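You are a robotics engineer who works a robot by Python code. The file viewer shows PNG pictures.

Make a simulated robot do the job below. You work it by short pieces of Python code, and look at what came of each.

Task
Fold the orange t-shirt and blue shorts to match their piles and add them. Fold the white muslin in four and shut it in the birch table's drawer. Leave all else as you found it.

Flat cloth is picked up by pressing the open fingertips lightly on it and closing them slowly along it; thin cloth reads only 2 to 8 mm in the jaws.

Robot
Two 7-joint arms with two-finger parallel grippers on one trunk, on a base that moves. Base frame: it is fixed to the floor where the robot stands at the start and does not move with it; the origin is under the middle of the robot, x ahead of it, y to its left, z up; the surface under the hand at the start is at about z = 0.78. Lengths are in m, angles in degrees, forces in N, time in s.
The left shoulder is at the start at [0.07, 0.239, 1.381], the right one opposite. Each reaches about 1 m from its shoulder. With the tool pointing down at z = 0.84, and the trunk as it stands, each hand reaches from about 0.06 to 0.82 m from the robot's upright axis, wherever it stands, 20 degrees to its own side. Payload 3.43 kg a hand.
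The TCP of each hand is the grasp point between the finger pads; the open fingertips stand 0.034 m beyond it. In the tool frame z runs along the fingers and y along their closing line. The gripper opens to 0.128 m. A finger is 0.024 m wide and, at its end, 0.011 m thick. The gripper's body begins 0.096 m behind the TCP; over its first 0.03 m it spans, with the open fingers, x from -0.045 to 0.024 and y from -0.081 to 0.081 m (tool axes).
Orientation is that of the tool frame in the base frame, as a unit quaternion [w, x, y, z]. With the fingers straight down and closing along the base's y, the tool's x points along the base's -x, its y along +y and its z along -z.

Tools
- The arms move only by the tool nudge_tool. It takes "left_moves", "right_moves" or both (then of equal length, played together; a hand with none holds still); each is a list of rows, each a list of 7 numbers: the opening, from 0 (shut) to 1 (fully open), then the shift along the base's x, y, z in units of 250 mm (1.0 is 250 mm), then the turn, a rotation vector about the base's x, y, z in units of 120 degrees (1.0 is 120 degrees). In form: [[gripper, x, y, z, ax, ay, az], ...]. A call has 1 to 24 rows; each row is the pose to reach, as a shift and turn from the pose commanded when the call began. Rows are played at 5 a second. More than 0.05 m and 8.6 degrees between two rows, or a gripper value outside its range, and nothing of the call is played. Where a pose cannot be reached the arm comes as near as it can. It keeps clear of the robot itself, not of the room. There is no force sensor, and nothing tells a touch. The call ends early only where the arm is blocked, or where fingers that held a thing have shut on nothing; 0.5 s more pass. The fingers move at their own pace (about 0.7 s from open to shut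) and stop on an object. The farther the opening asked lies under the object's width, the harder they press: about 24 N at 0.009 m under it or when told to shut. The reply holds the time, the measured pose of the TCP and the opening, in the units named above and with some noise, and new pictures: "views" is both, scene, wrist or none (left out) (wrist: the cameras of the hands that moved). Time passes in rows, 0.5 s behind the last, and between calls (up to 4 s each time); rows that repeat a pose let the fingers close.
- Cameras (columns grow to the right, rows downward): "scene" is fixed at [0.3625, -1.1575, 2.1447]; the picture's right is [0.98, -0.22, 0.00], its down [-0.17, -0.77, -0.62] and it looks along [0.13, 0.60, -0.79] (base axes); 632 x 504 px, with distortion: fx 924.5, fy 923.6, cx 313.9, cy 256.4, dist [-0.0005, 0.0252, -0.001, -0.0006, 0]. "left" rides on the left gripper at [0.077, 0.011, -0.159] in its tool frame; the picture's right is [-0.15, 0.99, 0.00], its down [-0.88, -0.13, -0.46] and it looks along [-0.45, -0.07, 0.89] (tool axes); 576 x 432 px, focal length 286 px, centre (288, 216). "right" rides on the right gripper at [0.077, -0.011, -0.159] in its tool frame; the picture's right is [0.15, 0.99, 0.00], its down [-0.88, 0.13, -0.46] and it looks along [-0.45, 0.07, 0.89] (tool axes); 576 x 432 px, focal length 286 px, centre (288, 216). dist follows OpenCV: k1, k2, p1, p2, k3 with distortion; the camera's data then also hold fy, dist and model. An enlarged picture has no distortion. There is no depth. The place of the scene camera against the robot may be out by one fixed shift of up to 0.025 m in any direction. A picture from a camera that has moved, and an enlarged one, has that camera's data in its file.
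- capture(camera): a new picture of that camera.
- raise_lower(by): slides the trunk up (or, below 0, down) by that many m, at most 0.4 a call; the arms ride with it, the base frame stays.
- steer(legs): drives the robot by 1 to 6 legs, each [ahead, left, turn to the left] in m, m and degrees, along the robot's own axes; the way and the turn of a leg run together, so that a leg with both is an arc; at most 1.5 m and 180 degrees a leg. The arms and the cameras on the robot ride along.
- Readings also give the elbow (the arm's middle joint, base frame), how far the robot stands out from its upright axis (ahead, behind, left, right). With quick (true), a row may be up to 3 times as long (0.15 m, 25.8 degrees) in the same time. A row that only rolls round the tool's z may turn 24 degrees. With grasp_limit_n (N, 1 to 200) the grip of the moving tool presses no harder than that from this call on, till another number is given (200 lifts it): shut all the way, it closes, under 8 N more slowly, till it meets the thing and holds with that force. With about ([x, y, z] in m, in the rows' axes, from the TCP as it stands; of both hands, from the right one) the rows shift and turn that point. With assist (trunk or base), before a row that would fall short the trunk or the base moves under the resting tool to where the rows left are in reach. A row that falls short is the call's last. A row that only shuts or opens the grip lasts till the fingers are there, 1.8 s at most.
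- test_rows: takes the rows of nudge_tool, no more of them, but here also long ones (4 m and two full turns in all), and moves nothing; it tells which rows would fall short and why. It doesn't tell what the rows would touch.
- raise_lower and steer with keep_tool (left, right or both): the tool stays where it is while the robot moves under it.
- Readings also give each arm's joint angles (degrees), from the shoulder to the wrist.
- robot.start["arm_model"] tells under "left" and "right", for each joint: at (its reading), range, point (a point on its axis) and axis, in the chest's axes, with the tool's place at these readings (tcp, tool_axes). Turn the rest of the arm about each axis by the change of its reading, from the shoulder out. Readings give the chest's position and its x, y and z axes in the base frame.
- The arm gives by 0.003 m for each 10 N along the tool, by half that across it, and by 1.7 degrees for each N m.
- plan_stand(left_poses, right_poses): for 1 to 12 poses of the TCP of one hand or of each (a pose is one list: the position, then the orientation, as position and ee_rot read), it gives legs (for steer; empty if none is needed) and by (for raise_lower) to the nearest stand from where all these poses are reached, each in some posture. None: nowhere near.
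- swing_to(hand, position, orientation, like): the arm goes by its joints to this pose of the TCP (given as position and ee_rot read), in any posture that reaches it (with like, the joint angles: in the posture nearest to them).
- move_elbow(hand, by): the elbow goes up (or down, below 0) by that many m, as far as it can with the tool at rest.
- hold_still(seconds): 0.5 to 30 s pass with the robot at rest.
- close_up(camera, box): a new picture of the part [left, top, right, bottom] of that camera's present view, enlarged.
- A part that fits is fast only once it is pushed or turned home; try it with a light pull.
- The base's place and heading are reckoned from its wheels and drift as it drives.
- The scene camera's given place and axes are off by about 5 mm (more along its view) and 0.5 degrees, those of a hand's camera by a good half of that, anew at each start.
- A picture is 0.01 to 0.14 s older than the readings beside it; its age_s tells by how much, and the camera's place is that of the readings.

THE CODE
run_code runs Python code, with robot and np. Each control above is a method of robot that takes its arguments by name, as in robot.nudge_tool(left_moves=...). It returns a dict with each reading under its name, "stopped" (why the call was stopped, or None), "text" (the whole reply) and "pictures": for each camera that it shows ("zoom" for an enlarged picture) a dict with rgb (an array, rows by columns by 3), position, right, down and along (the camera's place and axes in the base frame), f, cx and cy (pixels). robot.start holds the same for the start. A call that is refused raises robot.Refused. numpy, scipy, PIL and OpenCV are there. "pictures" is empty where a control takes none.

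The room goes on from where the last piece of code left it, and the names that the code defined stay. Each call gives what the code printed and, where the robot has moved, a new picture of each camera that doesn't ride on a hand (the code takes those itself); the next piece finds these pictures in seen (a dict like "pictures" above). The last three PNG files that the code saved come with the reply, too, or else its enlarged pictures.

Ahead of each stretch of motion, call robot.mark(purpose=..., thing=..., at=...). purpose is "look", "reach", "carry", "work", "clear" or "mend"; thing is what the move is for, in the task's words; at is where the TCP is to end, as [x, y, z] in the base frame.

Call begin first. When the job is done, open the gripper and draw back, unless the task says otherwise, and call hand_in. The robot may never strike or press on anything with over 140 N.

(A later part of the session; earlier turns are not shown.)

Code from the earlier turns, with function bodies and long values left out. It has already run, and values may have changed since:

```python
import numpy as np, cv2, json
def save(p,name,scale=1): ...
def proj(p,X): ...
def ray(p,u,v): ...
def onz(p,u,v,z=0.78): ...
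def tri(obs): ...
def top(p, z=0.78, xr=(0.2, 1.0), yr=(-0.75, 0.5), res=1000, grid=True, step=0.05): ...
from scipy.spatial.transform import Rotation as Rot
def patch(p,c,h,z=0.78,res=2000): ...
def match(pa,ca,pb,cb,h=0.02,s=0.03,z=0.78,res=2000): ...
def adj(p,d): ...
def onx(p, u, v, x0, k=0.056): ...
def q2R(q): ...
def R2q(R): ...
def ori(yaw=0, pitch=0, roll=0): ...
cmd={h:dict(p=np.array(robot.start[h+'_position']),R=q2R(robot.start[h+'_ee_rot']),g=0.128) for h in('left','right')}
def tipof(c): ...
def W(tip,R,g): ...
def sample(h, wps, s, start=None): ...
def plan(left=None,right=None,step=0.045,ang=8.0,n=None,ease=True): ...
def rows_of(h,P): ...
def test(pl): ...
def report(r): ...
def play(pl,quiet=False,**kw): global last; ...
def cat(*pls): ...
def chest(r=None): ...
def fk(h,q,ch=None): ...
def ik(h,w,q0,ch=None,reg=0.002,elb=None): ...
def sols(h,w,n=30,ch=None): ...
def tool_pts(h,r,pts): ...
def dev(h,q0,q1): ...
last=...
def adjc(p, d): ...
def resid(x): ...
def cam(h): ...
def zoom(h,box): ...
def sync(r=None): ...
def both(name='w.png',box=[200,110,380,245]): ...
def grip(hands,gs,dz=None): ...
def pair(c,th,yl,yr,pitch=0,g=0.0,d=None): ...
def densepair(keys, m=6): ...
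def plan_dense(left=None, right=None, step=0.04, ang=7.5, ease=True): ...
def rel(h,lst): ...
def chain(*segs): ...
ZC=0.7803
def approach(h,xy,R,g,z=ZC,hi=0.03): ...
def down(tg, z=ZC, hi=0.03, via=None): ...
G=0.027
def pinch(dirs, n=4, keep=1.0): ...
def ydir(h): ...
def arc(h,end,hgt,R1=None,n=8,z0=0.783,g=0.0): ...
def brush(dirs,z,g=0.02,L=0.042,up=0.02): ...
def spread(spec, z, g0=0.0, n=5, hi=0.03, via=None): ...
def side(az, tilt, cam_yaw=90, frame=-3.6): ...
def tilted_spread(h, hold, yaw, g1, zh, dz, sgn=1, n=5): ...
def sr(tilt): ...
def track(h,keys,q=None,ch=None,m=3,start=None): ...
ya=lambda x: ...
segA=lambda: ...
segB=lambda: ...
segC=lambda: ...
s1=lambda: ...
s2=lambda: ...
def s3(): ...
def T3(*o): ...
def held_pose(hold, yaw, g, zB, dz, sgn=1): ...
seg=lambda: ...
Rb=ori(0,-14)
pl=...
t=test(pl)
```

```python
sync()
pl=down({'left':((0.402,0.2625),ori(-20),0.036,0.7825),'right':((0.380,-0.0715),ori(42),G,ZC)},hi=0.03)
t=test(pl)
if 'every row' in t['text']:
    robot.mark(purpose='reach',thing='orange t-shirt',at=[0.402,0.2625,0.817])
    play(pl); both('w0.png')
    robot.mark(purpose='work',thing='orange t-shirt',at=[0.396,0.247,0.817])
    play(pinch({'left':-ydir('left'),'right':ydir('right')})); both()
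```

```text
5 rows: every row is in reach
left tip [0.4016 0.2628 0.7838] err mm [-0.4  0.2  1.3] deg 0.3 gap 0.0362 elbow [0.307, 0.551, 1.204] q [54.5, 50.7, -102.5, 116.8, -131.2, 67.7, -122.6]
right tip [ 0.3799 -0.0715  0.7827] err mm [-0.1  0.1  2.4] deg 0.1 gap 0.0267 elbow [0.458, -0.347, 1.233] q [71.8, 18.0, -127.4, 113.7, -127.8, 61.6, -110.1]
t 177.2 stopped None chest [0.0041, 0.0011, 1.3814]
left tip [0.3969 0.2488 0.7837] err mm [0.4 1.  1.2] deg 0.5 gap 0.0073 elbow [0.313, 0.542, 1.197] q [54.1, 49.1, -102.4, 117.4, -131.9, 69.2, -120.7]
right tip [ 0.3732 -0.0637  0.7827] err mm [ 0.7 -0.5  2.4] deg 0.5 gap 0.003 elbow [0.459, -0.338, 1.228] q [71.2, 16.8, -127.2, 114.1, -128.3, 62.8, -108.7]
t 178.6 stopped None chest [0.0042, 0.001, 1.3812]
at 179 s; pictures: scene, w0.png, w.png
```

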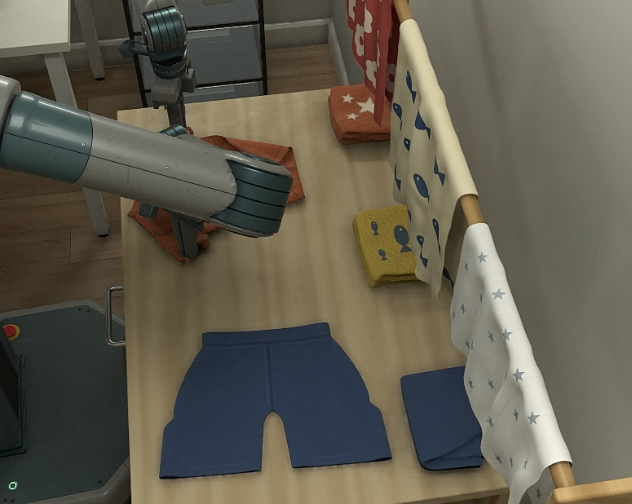

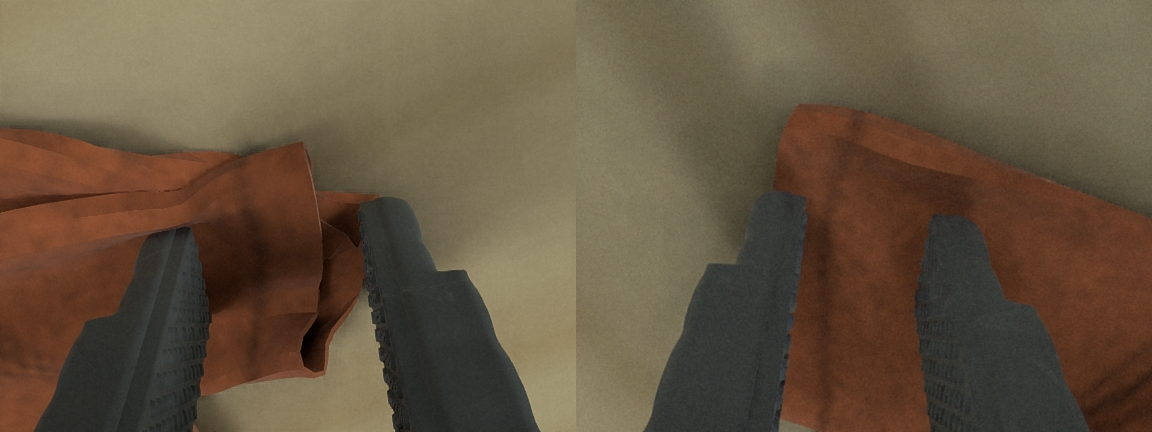

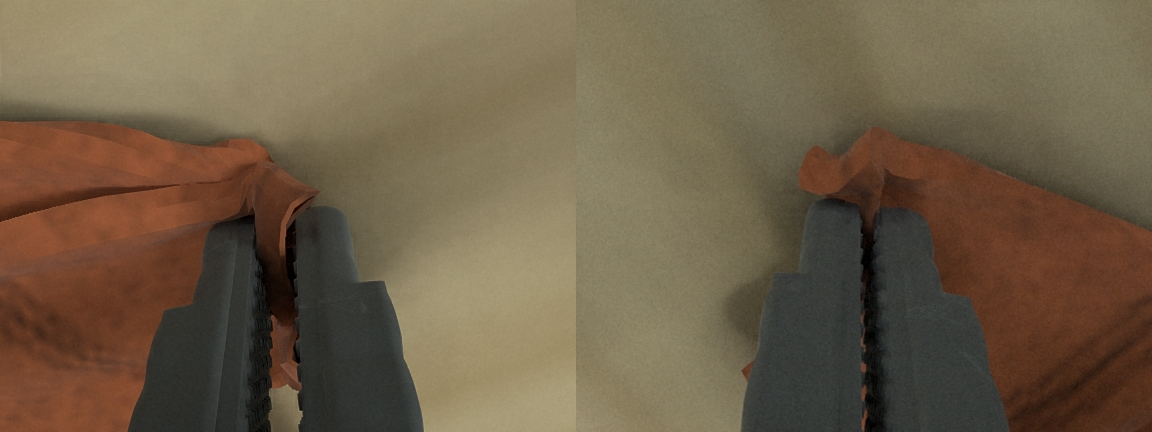

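```python
pl=dict(left=arc('left',[0.397,0.109,0.7945],0.05,ori(18,0,-25),n=9))
t=test(pl)
if 'every row' in t['text']:
    robot.mark(purpose='work',thing='orange t-shirt',at=[0.397,0.123,0.825])
    play(pl)
    A=cam('left');B=cam('right');S1=cam('scene');save(np.hstack([A['rgb'],B['rgb']]),'w.png',1.4)
    save(np.hstack([top(p,0.787,(0.25,0.66),(-0.10,0.25),1900,step=0.02) for p in (A,S1)]),'t.png')
```

```text
9 rows: every row is in reach
left tip [0.3967 0.1091 0.795 ] err mm [-0.3 -0.2  0.6] deg 0.5 gap 0.0043 elbow [0.29, 0.525, 1.147] q [43.3, 46.0, -89.5, 115.8, -127.3, 52.1, -89.8]
right tip [ 0.3725 -0.063   0.7828] err mm [0.1 0.3 2.5] deg 0.5 gap 0.003 elbow [0.459, -0.338, 1.228] q [71.2, 16.7, -127.1, 114.2, -128.2, 62.9, -108.6]
t 181.0 stopped None chest [0.0043, 0.0011, 1.3803]
at 181 s; pictures: scene, w.png, t.png
```

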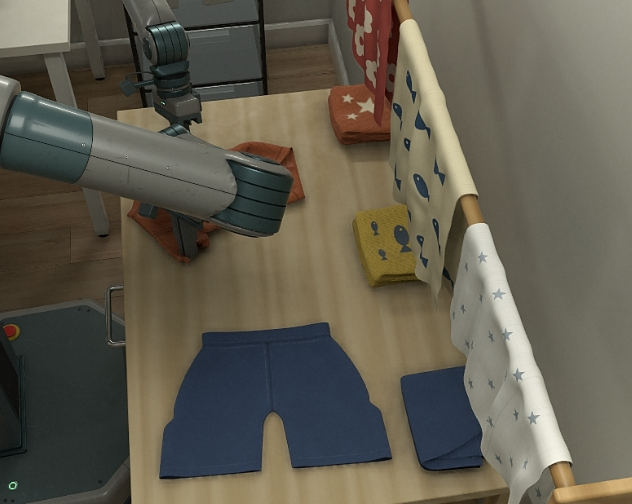

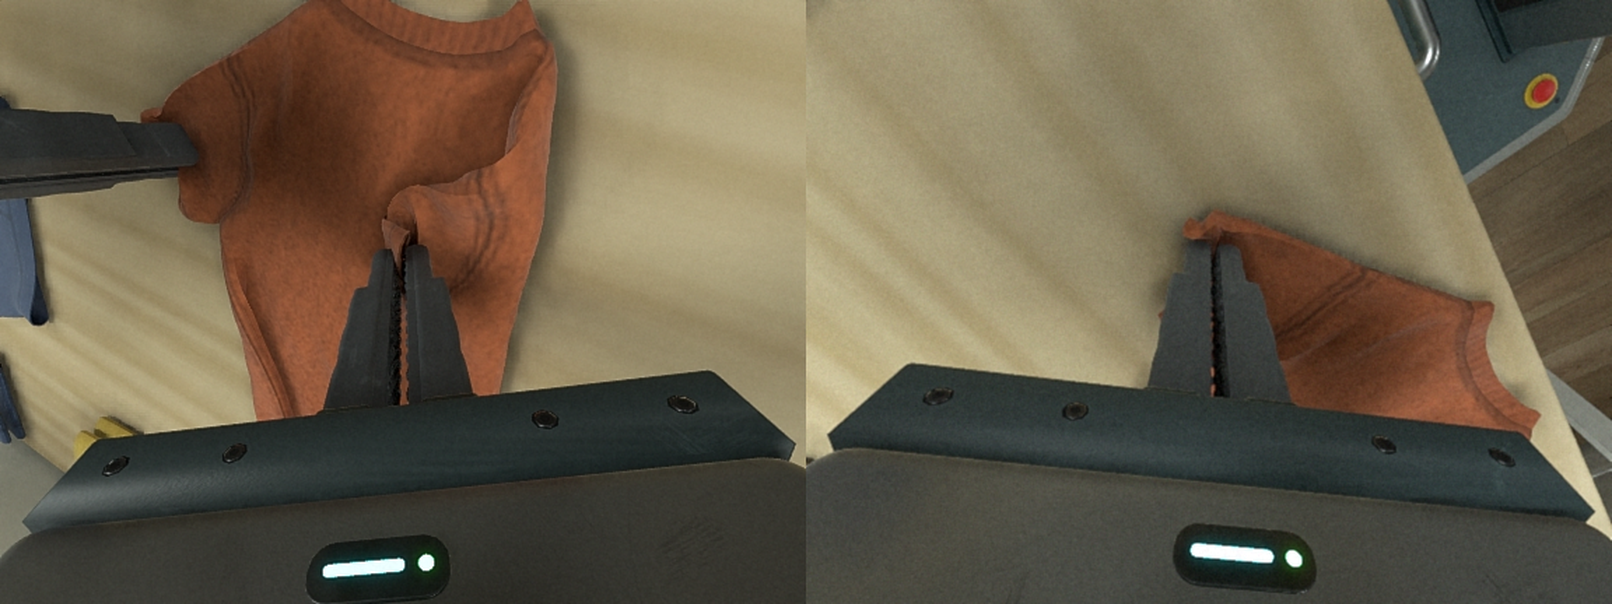

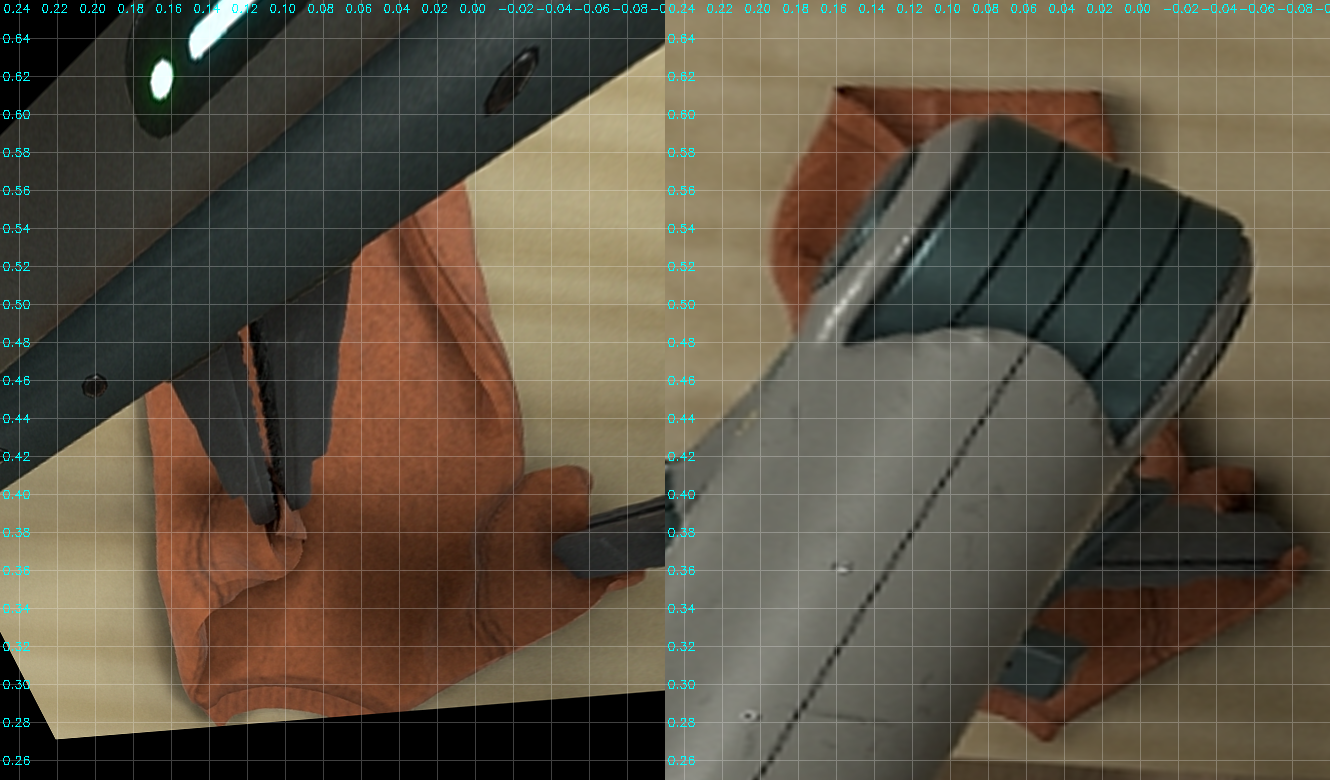

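```python
sp=tilted_spread('left',(0.393,0.148),15,0.088,0.7862,0.004,sgn=-1)
t0=tipof(sp[0]);t1=tipof(sp[-1])
# keep the hand leaning away from the right hand a little
print(t0,t1)
pl=chain(lambda:dict(left=rel('left',[([0,-0.002,0.001],0.014),([0.002,-0.008,0.006],0.02),([0.003,-0.008,0.03],0.02)])),
   lambda:plan(left=[W([0.42,0.135,0.855],ori(15,-3,-12),0.0)]))
t=test(pl)
if 'every row' in t['text']:
    robot.mark(purpose='clear',thing='orange t-shirt',at=[0.42,0.14,0.89])
    play(pl)
    A=cam('left');S1=cam('scene');save(zoom('left',[130,0,430,225]),'z1.png',1.8)
    save(np.hstack([top(p,0.787,(0.25,0.66),(-0.10,0.25),1900,step=0.02) for p in (A,S1)]),'t.png')
```

```text
[0.393 0.148 0.787] [0.40437874 0.10553397 0.78830101]
6 rows: every row is in reach
left tip [0.4197 0.1352 0.8555] err mm [-0.4  0.1  0.5] deg 0.3 gap 0.0059 elbow [0.341, 0.51, 1.185] q [54.1, 43.3, -89.8, 120.0, -119.9, 71.4, -87.2]
right tip [ 0.3725 -0.063   0.7828] err mm [0.1 0.3 2.5] deg 0.5 gap 0.003 elbow [0.459, -0.338, 1.228] q [71.2, 16.7, -127.1, 114.3, -128.3, 62.9, -108.6]
t 183.1 stopped None chest [0.0047, 0.0009, 1.3803]
at 183 s; pictures: scene, z1.png, t.png
```

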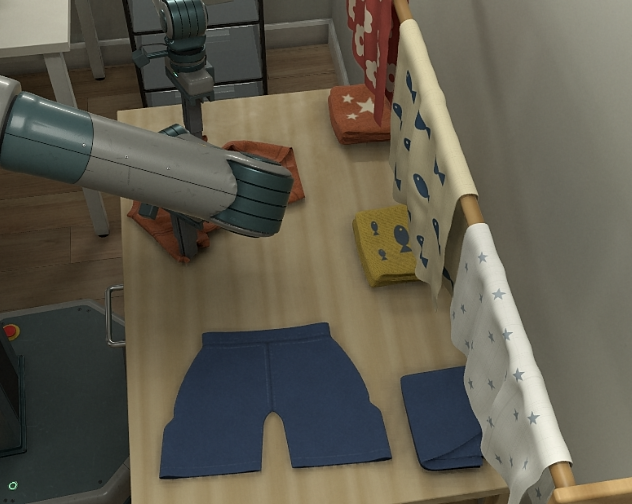

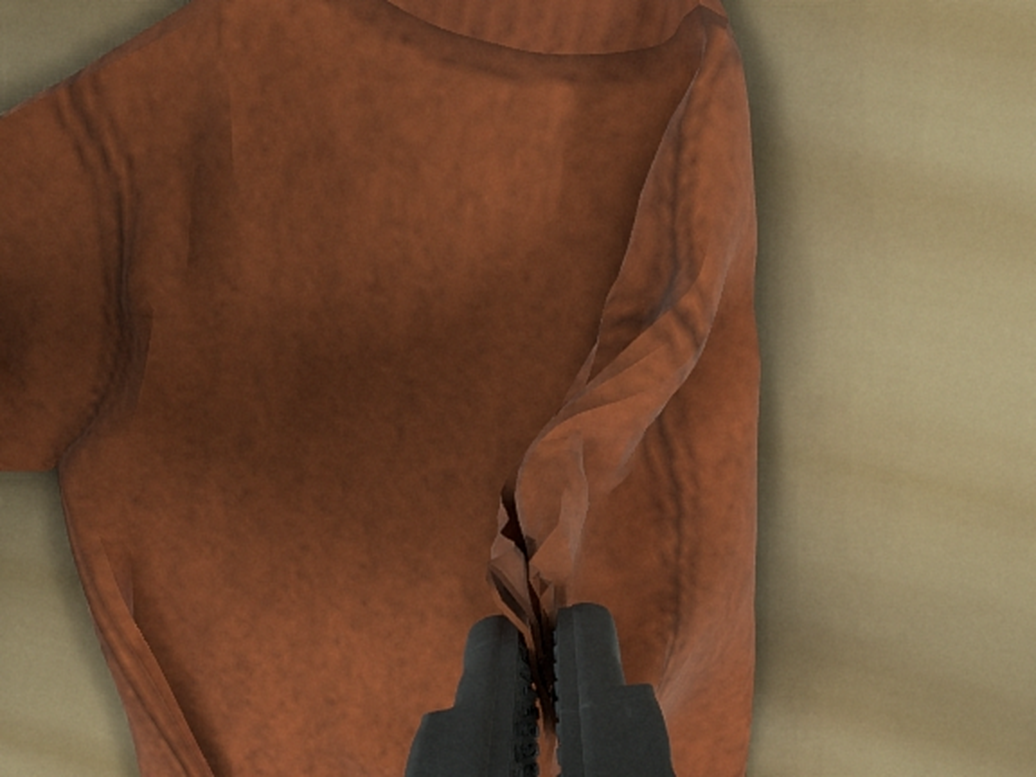

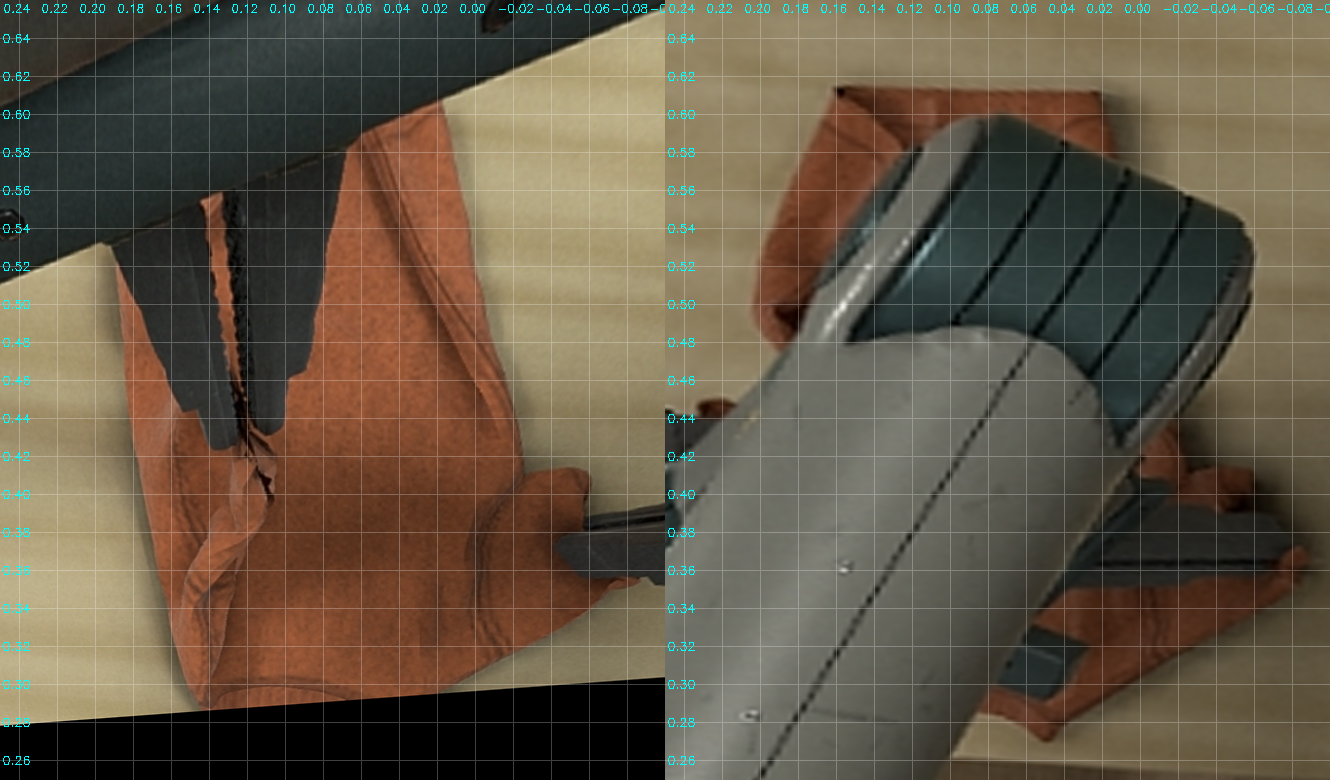

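```python
Rr_=ori(18,0,-30)
pl=chain(lambda:plan(left=[W([0.405,0.112,0.825],ori(17,0,-22),0),W([0.40,0.102,0.797],Rr_,0)],step=0.025),
   lambda:dict(left=rel('left',[([0,0.0,0.002],0.02),([0,0.0,0.006],0.045),([0.002,0.008,0.022],0.05),([0.006,0.02,0.045],0.05)])),
   lambda:plan(left=[W([0.45,0.14,0.875],ori(12,-3,-12),0.04)]))
t=test(pl)
if 'every row' in t['text']:
    robot.mark(purpose='mend',thing='orange t-shirt',at=[0.40,0.119,0.826])
    play(pl)
    A=cam('left');S1=cam('scene');save(zoom('left',[110,0,450,280]),'z1.png',1.8)
    save(np.hstack([top(p,0.787,(0.25,0.66),(-0.10,0.25),1900,step=0.02) for p in (A,S1)]),'t.png')
```

```text
12 rows: every row is in reach
left tip [0.45   0.1405 0.8742] err mm [-0.1  0.3 -0.8] deg 0.3 gap 0.0416 elbow [0.355, 0.509, 1.206] q [58.5, 43.2, -90.2, 117.3, -114.9, 71.0, -93.0]
right tip [ 0.3724 -0.0628  0.7828] err mm [-0.   0.4  2.5] deg 0.4 gap 0.003 elbow [0.459, -0.338, 1.228] q [71.2, 16.7, -127.1, 114.3, -128.3, 62.9, -108.6]
t 186.2 stopped None chest [0.0048, 0.0009, 1.3805]
at 186 s; pictures: scene, z1.png, t.png
```

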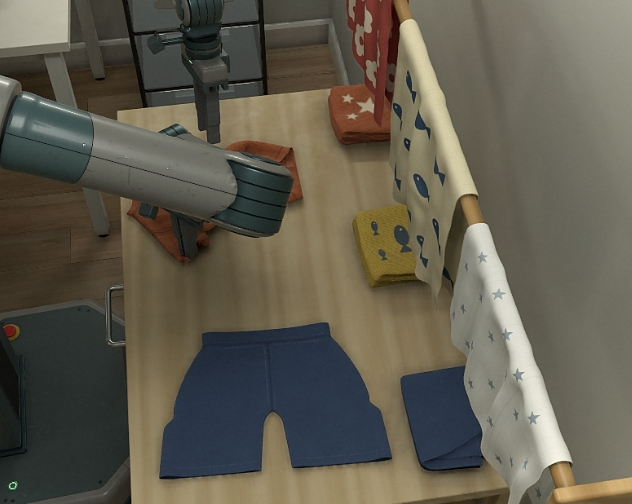

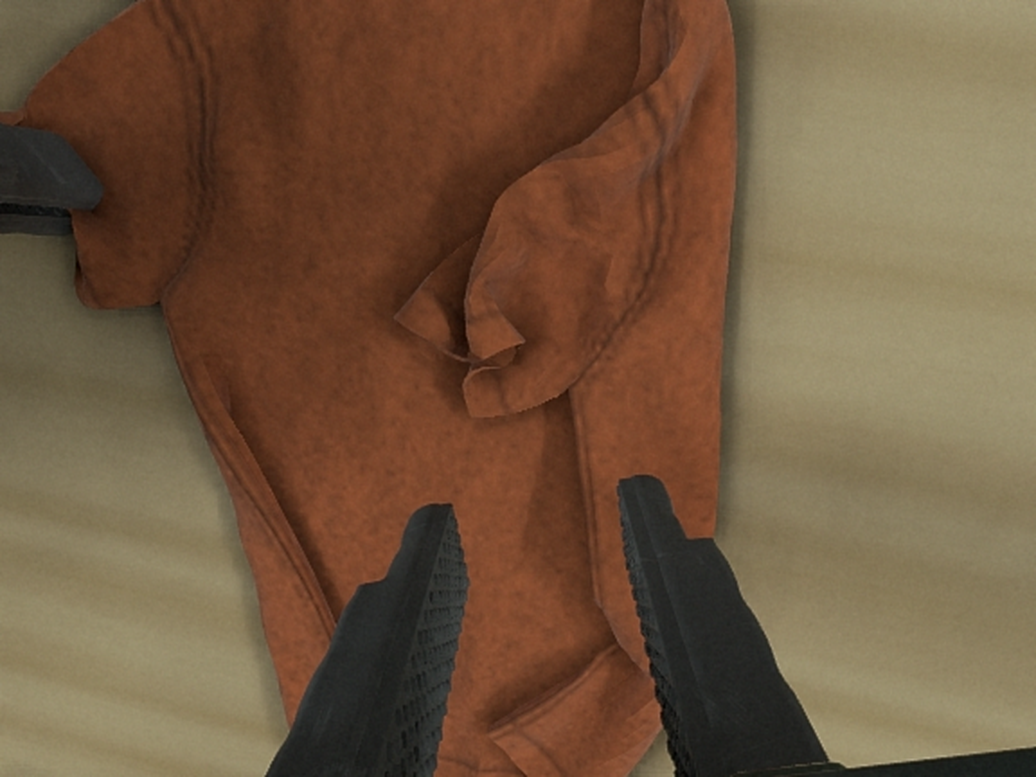

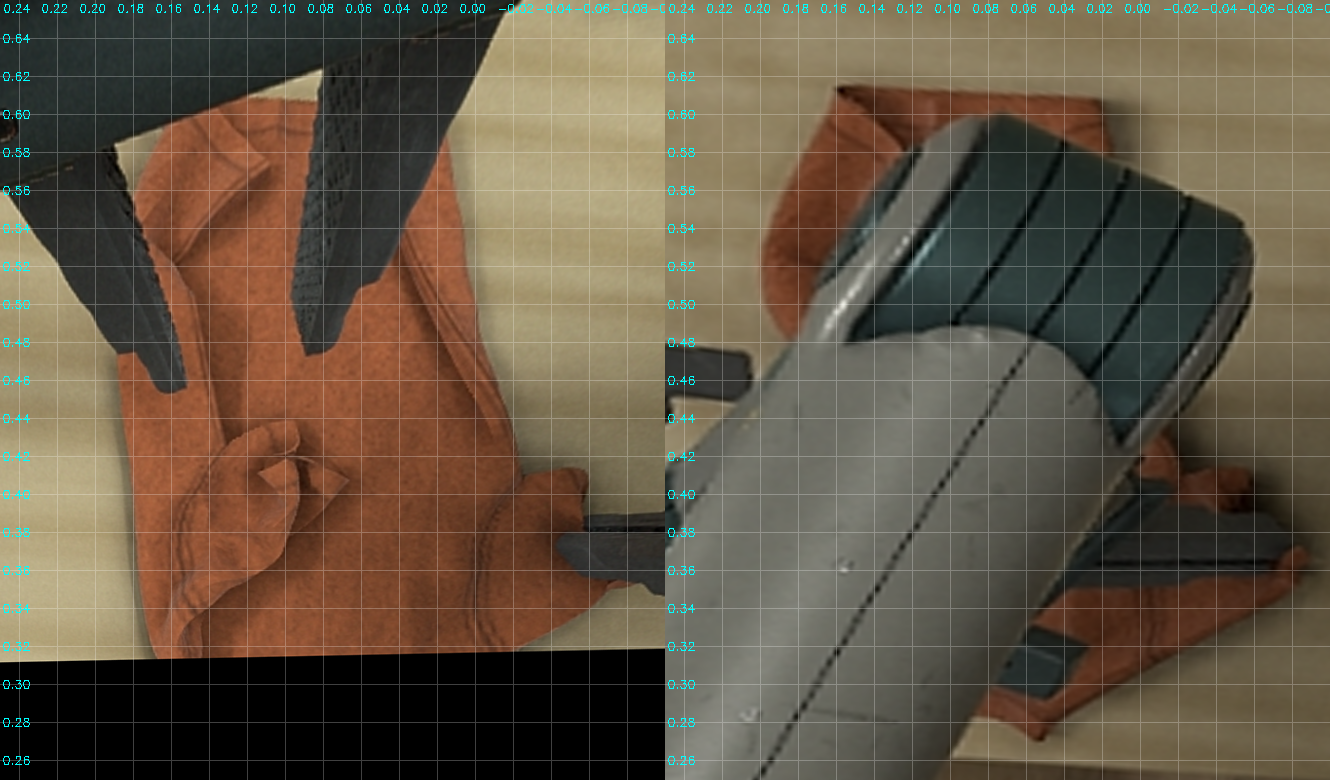

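```python
sp=tilted_spread('left',(0.397,0.152),12,0.082,0.7862,0.004,sgn=-1)
t0=tipof(sp[0]);t1=tipof(sp[-1])
Rk=ori(85,0,-12)
pl=chain(lambda:plan(left=[W(t0+[0.005,0,0.045],sp[0]['R'],0.0),W(t0+[0,0,0.008],sp[0]['R'],0.0)]),
  lambda:dict(left=sp+[W(t1+[0,0,0.018],sp[-1]['R'],0.082)]),
  lambda:plan(left=[W([0.48,0.19,0.85],ori(55,0,-10),0.05),W([0.52,0.215,0.808],Rk,0.04)]),
  lambda:dict(left=[W([0.52,y,z],Rk,0.04) for y,z in[(0.20,0.80),(0.186,0.795),(0.172,0.7915),(0.16,0.7885)]]))
t=test(pl)
if 'every row' in t['text']:
    robot.mark(purpose='mend',thing='orange t-shirt',at=[0.52,0.167,0.822])
    play(pl)
    A=cam('left');S1=cam('scene');save(A,'z1.png',1.8)
    save(np.hstack([top(p,0.787,(0.25,0.66),(-0.10,0.25),1900,step=0.02) for p in (A,S1)]),'t.png')
```

```text
26 rows: every row is in reach
left tip [0.5194 0.1601 0.7886] err mm [-0.2  0.2  0. ] deg 0.7 gap 0.0375 elbow [0.3291, 0.483, 1.14] q [46.0, 38.8, -78.0, 98.1, -118.8, 68.4, -37.5]
right tip [ 0.3724 -0.0628  0.7828] err mm [-0.   0.4  2.5] deg 0.4 gap 0.003 elbow [0.459, -0.338, 1.228] q [71.2, 16.7, -127.1, 114.2, -128.3, 62.9, -108.6]
t 194.2 stopped None chest [0.0049, 0.001, 1.3807]
at 194 s; pictures: scene, z1.png, t.png
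```

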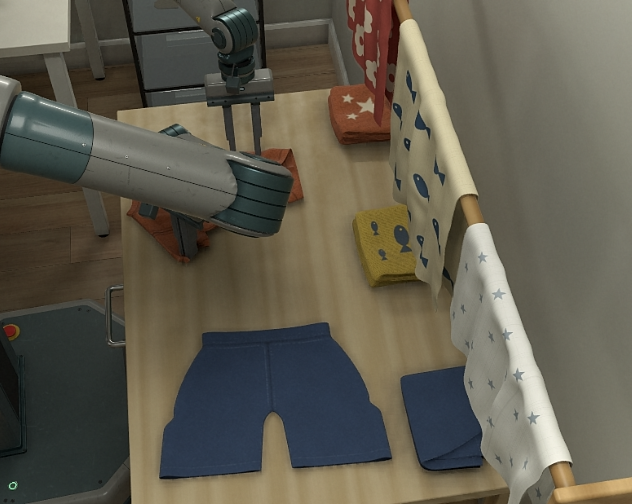

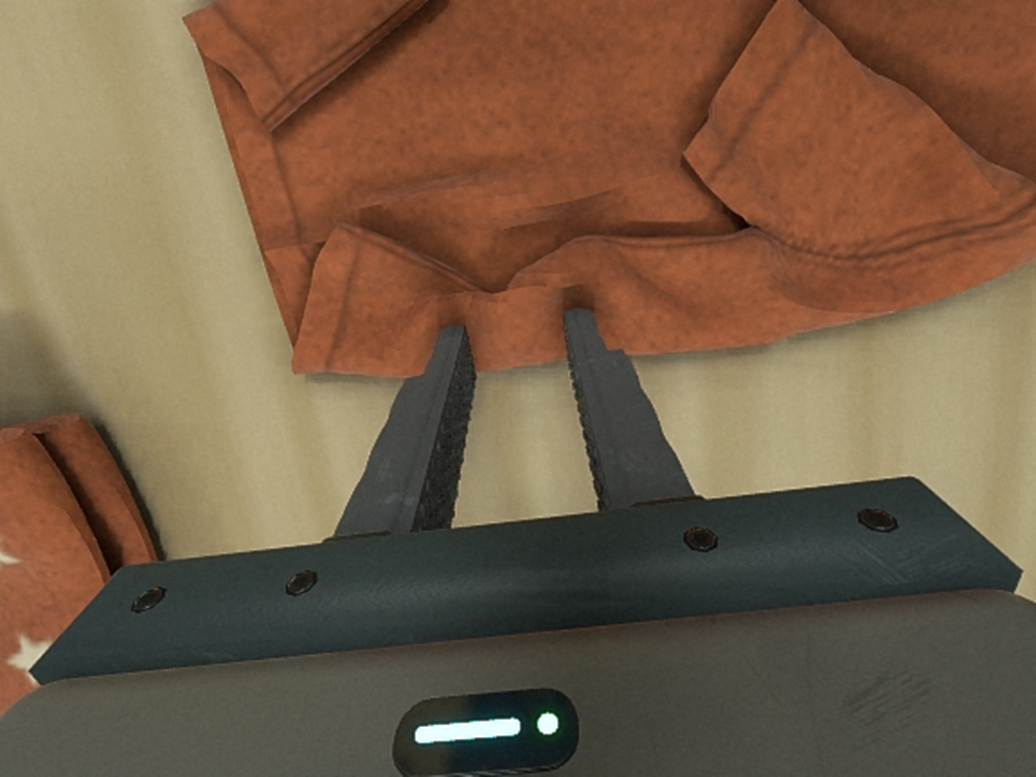

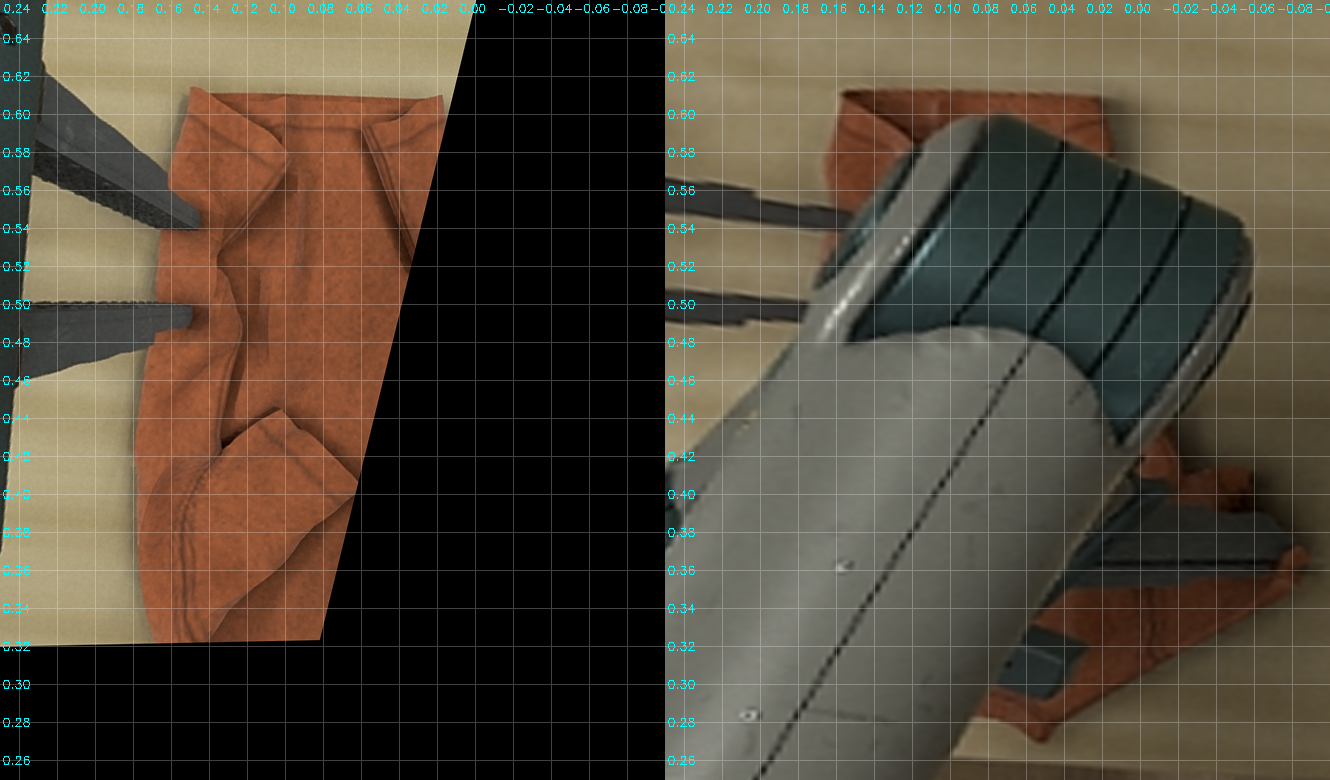

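```python
s1=lambda:dict(right=arc('right',[0.378,0.107,0.799],0.058,ori(-22,14,-12),n=10))
s2=lambda:dict(right=rel('right',[([0,0.0,0.002],0.02),([0,0.002,0.005],0.045),([-0.004,0.008,0.022],0.05),([-0.008,0.012,0.045],0.05)]))
t=test(chain(s1,s2))
if 'every row' in t['text']:
    robot.mark(purpose='work',thing='orange t-shirt',at=[0.37,0.114,0.831])
    play(s1())
    A=cam('left');B=cam('right');save(np.hstack([A['rgb'],B['rgb']]),'w.png',1.4)
    save(np.hstack([top(p,0.787,(0.25,0.66),(-0.10,0.25),1900,step=0.02) for p in (A,B)]),'t.png')
```

```text
14 rows: every row is in reach
left tip [0.5197 0.1607 0.7883] err mm [ 0.   0.6 -0.2] deg 0.6 gap 0.0405 elbow [0.33, 0.482, 1.14] q [46.1, 38.7, -78.2, 98.1, -119.3, 68.8, -37.1]
right tip [0.3775 0.1074 0.7991] err mm [-0.4  0.3  0.1] deg 0.4 gap 0.003 elbow [0.417, -0.149, 1.145] q [57.5, -8.2, -112.9, 95.4, -132.5, 94.5, -45.1]
t 197.5 stopped None chest [0.005, 0.0021, 1.3807]
at 197 s; pictures: scene, w.png, t.png
```

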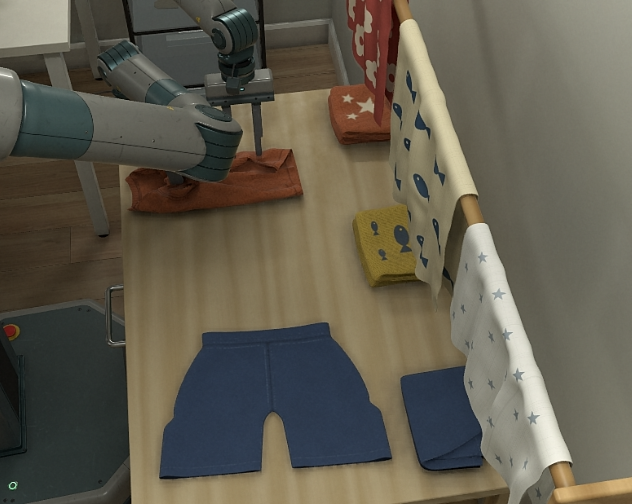

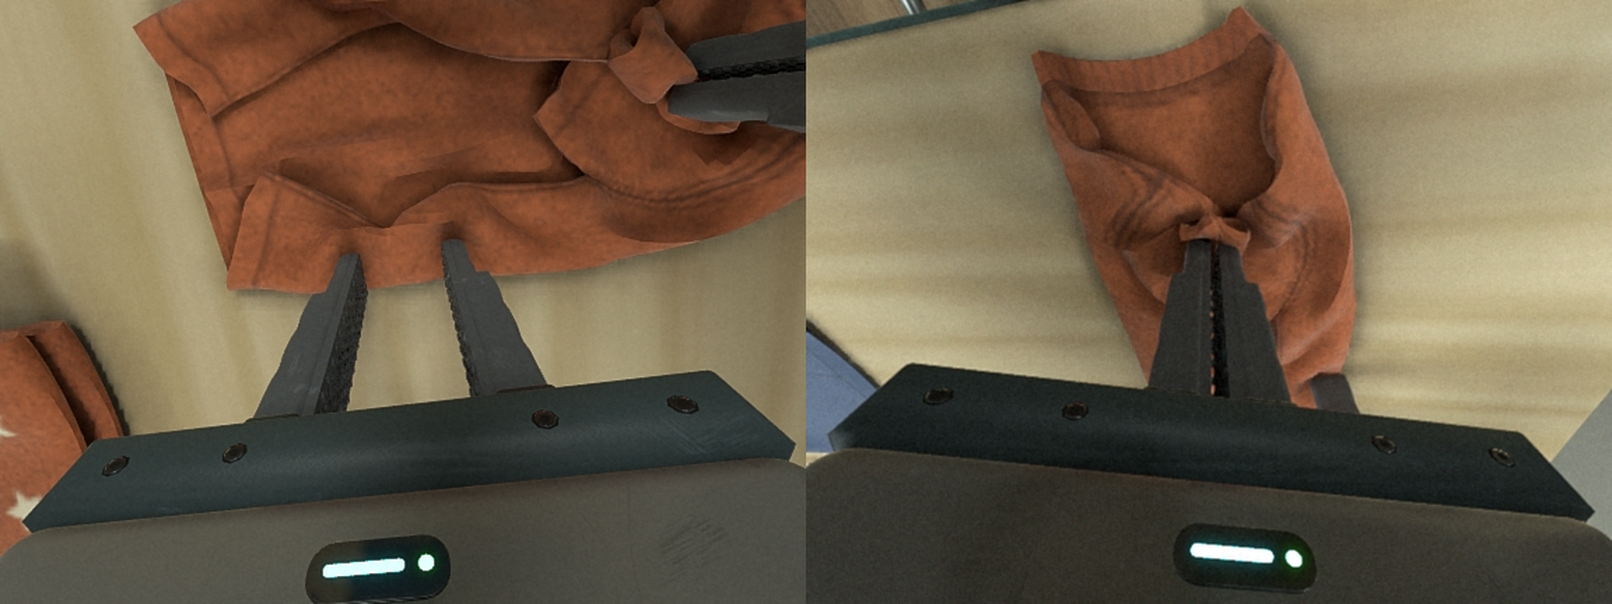

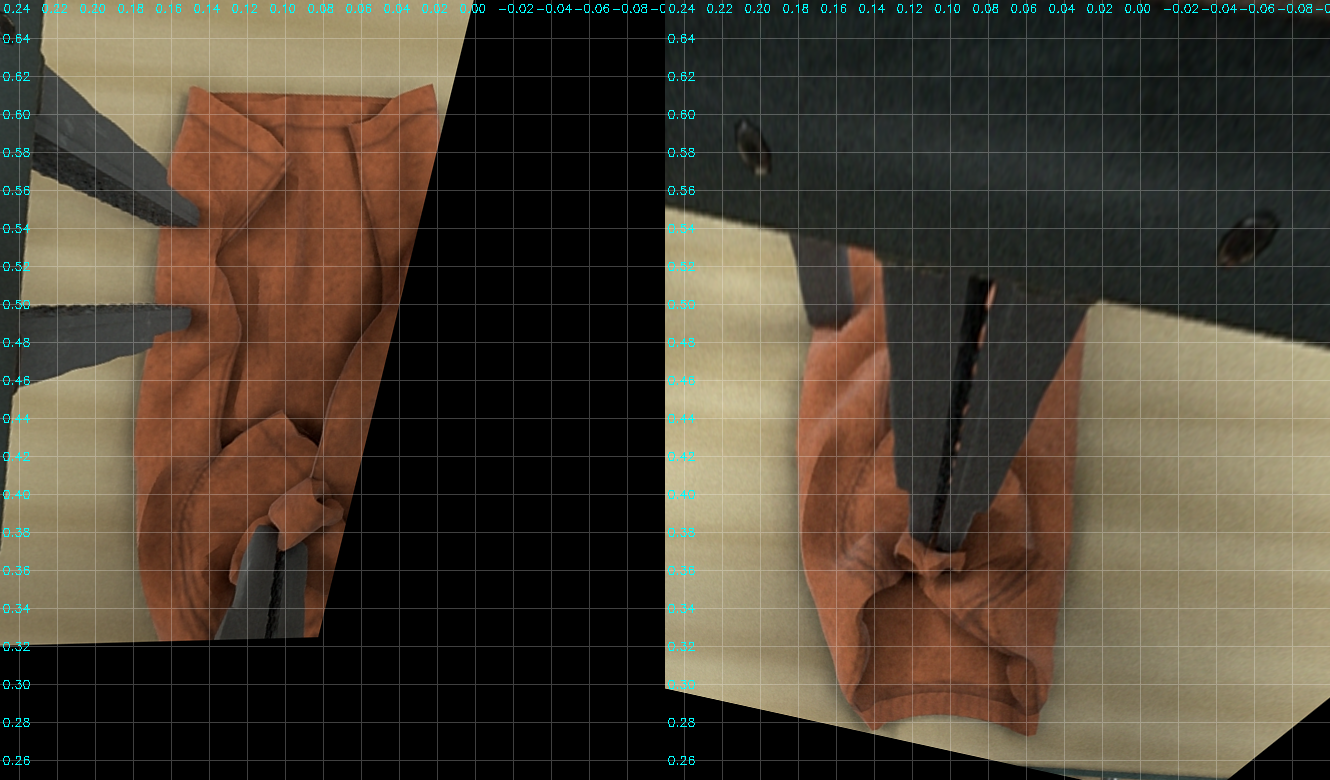

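```python
sp=tilted_spread('right',(0.372,0.052),-22,0.095,0.7855,0.008)
t0=tipof(sp[0]);t1=tipof(sp[-1]);print(t0,t1)
pl=chain(s2,lambda:plan(right=[W([0.365,0.09,0.86],ori(-15,8,-3),0.04)]))
t=test(pl)
if 'every row' in t['text']:
    robot.mark(purpose='clear',thing='orange t-shirt',at=[0.36,0.09,0.894])
    play(pl)
    A=cam('left');B=cam('right');save(np.hstack([A['rgb'],B['rgb']]),'w.png',1.4)
    save(np.hstack([top(p,0.787,(0.25,0.66),(-0.10,0.25),1900,step=0.02) for p in (A,B)]),'t.png')
```

```text
[0.372  0.052  0.7871] [0.38974306 0.09591563 0.78968868]
7 rows: every row is in reach
left tip [0.5191 0.1606 0.7881] err mm [-0.8  0.8 -0.5] deg 0.5 gap 0.0375 elbow [0.328, 0.484, 1.1401] q [45.8, 39.0, -78.0, 98.4, -119.3, 68.2, -37.3]
right tip [0.3648 0.0906 0.86  ] err mm [-0.1  0.5 -0. ] deg 0.3 gap 0.0392 elbow [0.446, -0.21, 1.175] q [62.6, 0.2, -107.3, 110.6, -127.8, 91.1, -49.0]
t 199.6 stopped None chest [0.0051, 0.0021, 1.3807]
at 200 s; pictures: scene, w.png, t.png
```

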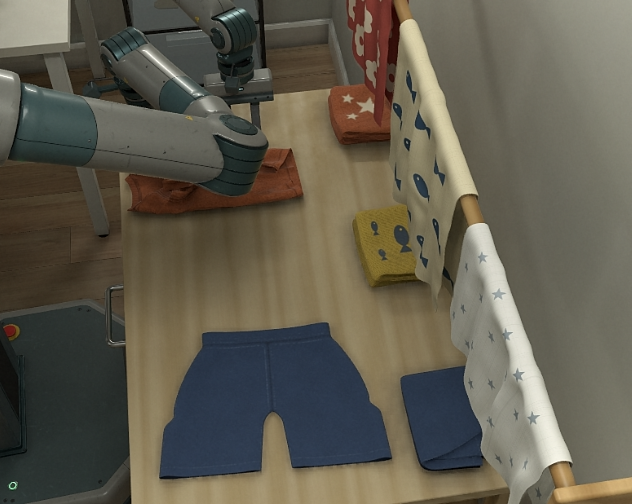

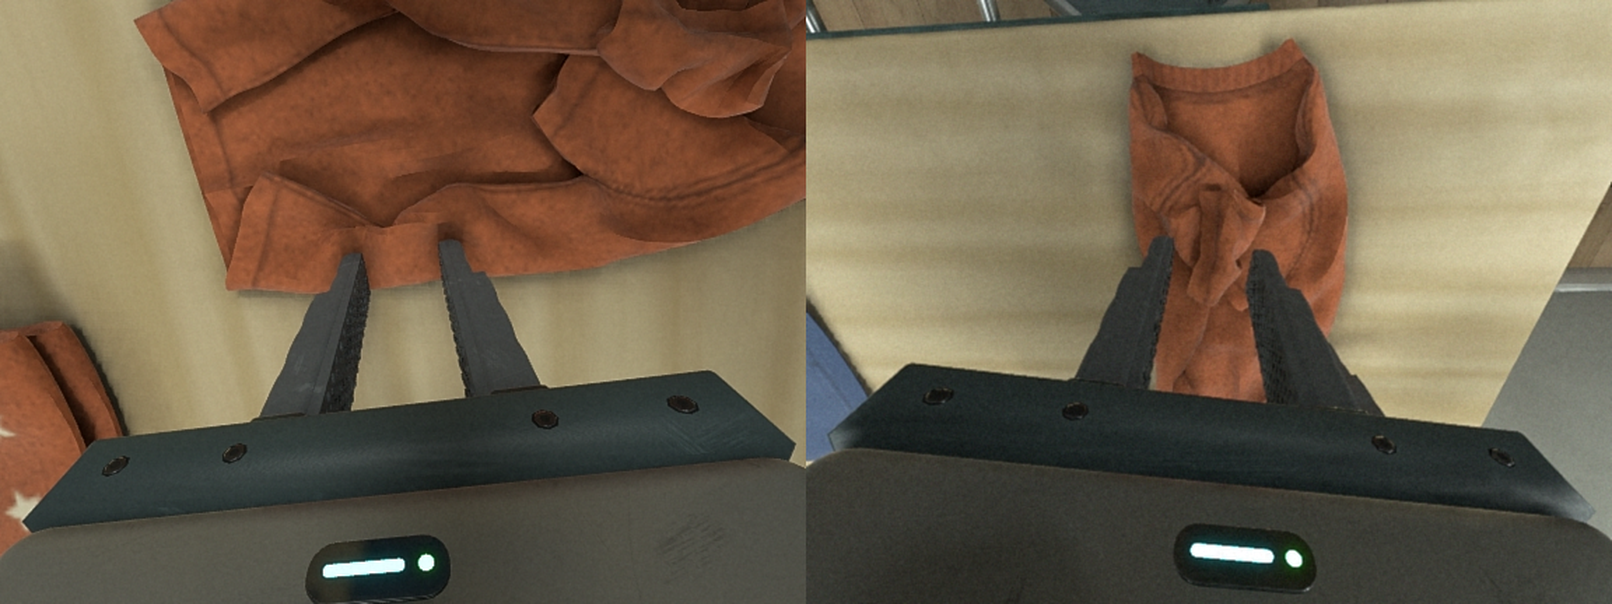

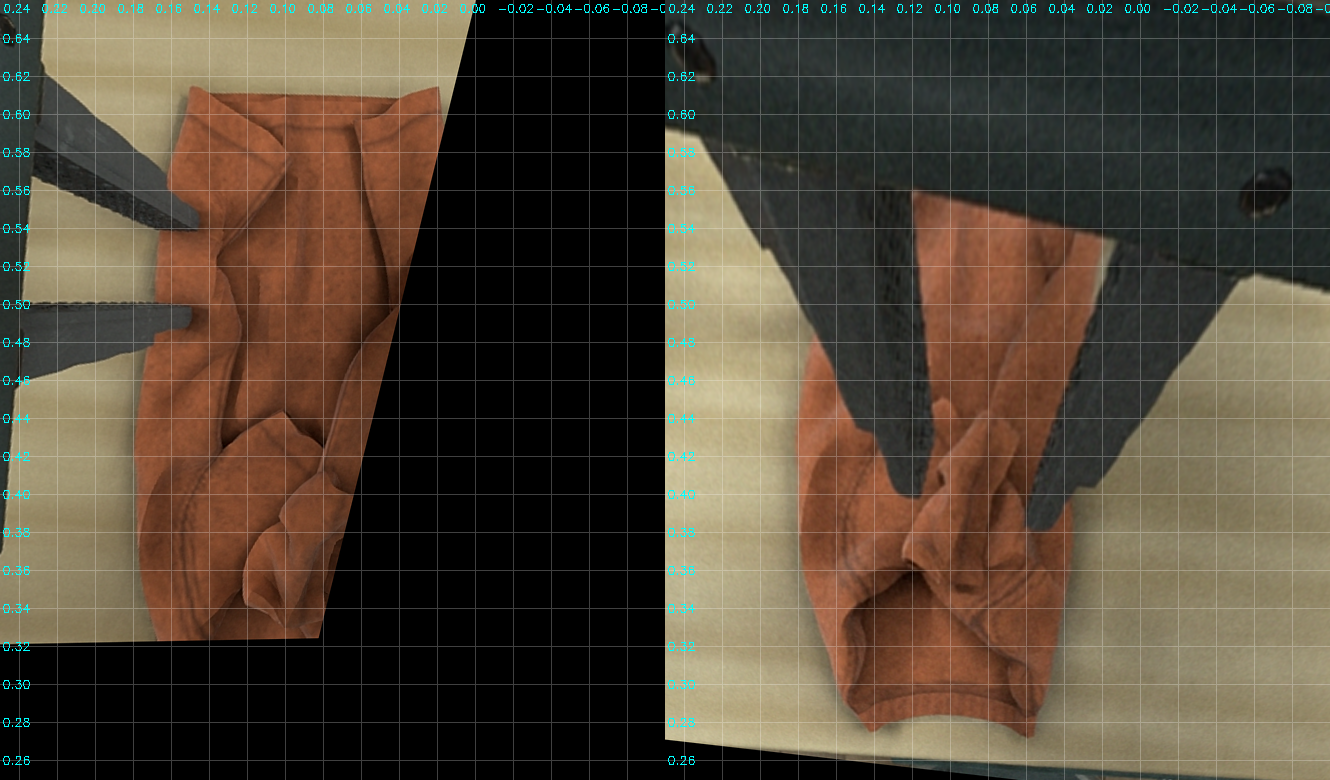

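```python
def lat(h,alpha,spin,fwd=0):
    # hand pointing inward along y, alpha below level, fwd toward +x; spin about its own axis (0: camera toward the robot, 90: camera on top)
    s=1 if h=='left' else -1
    return Rot.from_rotvec([0,0,np.radians(s*fwd-3.6*0)])*ori(s*spin,0,-s*(90-alpha))
sync()
sp=tilted_spread('right',(0.368,0.048),-22,0.10,0.7852,0.0085)
t0=tipof(sp[0]);t1=tipof(sp[-1])
Rn=ori(0,4)
s1=lambda:plan(right=[W(t0+[0,0,0.04],sp[0]['R'],0.0),W(t0+[0,0,0.008],sp[0]['R'],0.0)],left=[W([0.52,0.165,0.83],ori(80,0,-14),0.04),W([0.50,0.20,0.87],ori(62,0,-20),0.04)])
s2=lambda:dict(right=sp+[W(t1+[0,0,0.018],sp[-1]['R'],0.10)])
s3=lambda:plan(right=[W([0.345,0.10,0.845],ori(-8,3),0.05),W([0.325,0.103,0.83],Rn,0.02)],left=[W([0.45,0.24,0.885],ori(45,0,-30),0.045),W([0.40,0.26,0.885],ori(35,0,-35),0.045)])
pl=chain(s1,s2,s3)
t=test(pl)
if 'every row' in t['text']:
    robot.mark(purpose='mend',thing='orange t-shirt',at=[0.39,0.09,0.823])
    play(pl)
    A=cam('left');B=cam('right');save(np.hstack([A['rgb'],B['rgb']]),'w.png',1.4)
    save(np.hstack([top(p,0.787,(0.25,0.66),(-0.10,0.25),1900,step=0.02) for p in (A,B)]),'t.png')
```

```text
18 rows: every row is in reach
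left tip [0.4013 0.2596 0.8853] err mm [ 1.3 -0.5  0.4] deg 0.4 gap 0.0435 elbow [0.183, 0.632, 1.249] q [37.6, 70.3, -74.2, 117.6, -91.7, 44.6, -111.1]
right tip [0.3249 0.1028 0.8302] err mm [-0.1 -0.3  0.2] deg 0.2 gap 0.0205 elbow [0.438, -0.204, 1.163] q [60.9, -0.7, -111.6, 110.0, -128.6, 84.3, -60.9]
t 203.9 stopped None chest [0.0045, 0.0028, 1.3816]
at 204 s; pictures: scene, w.png, t.png
```

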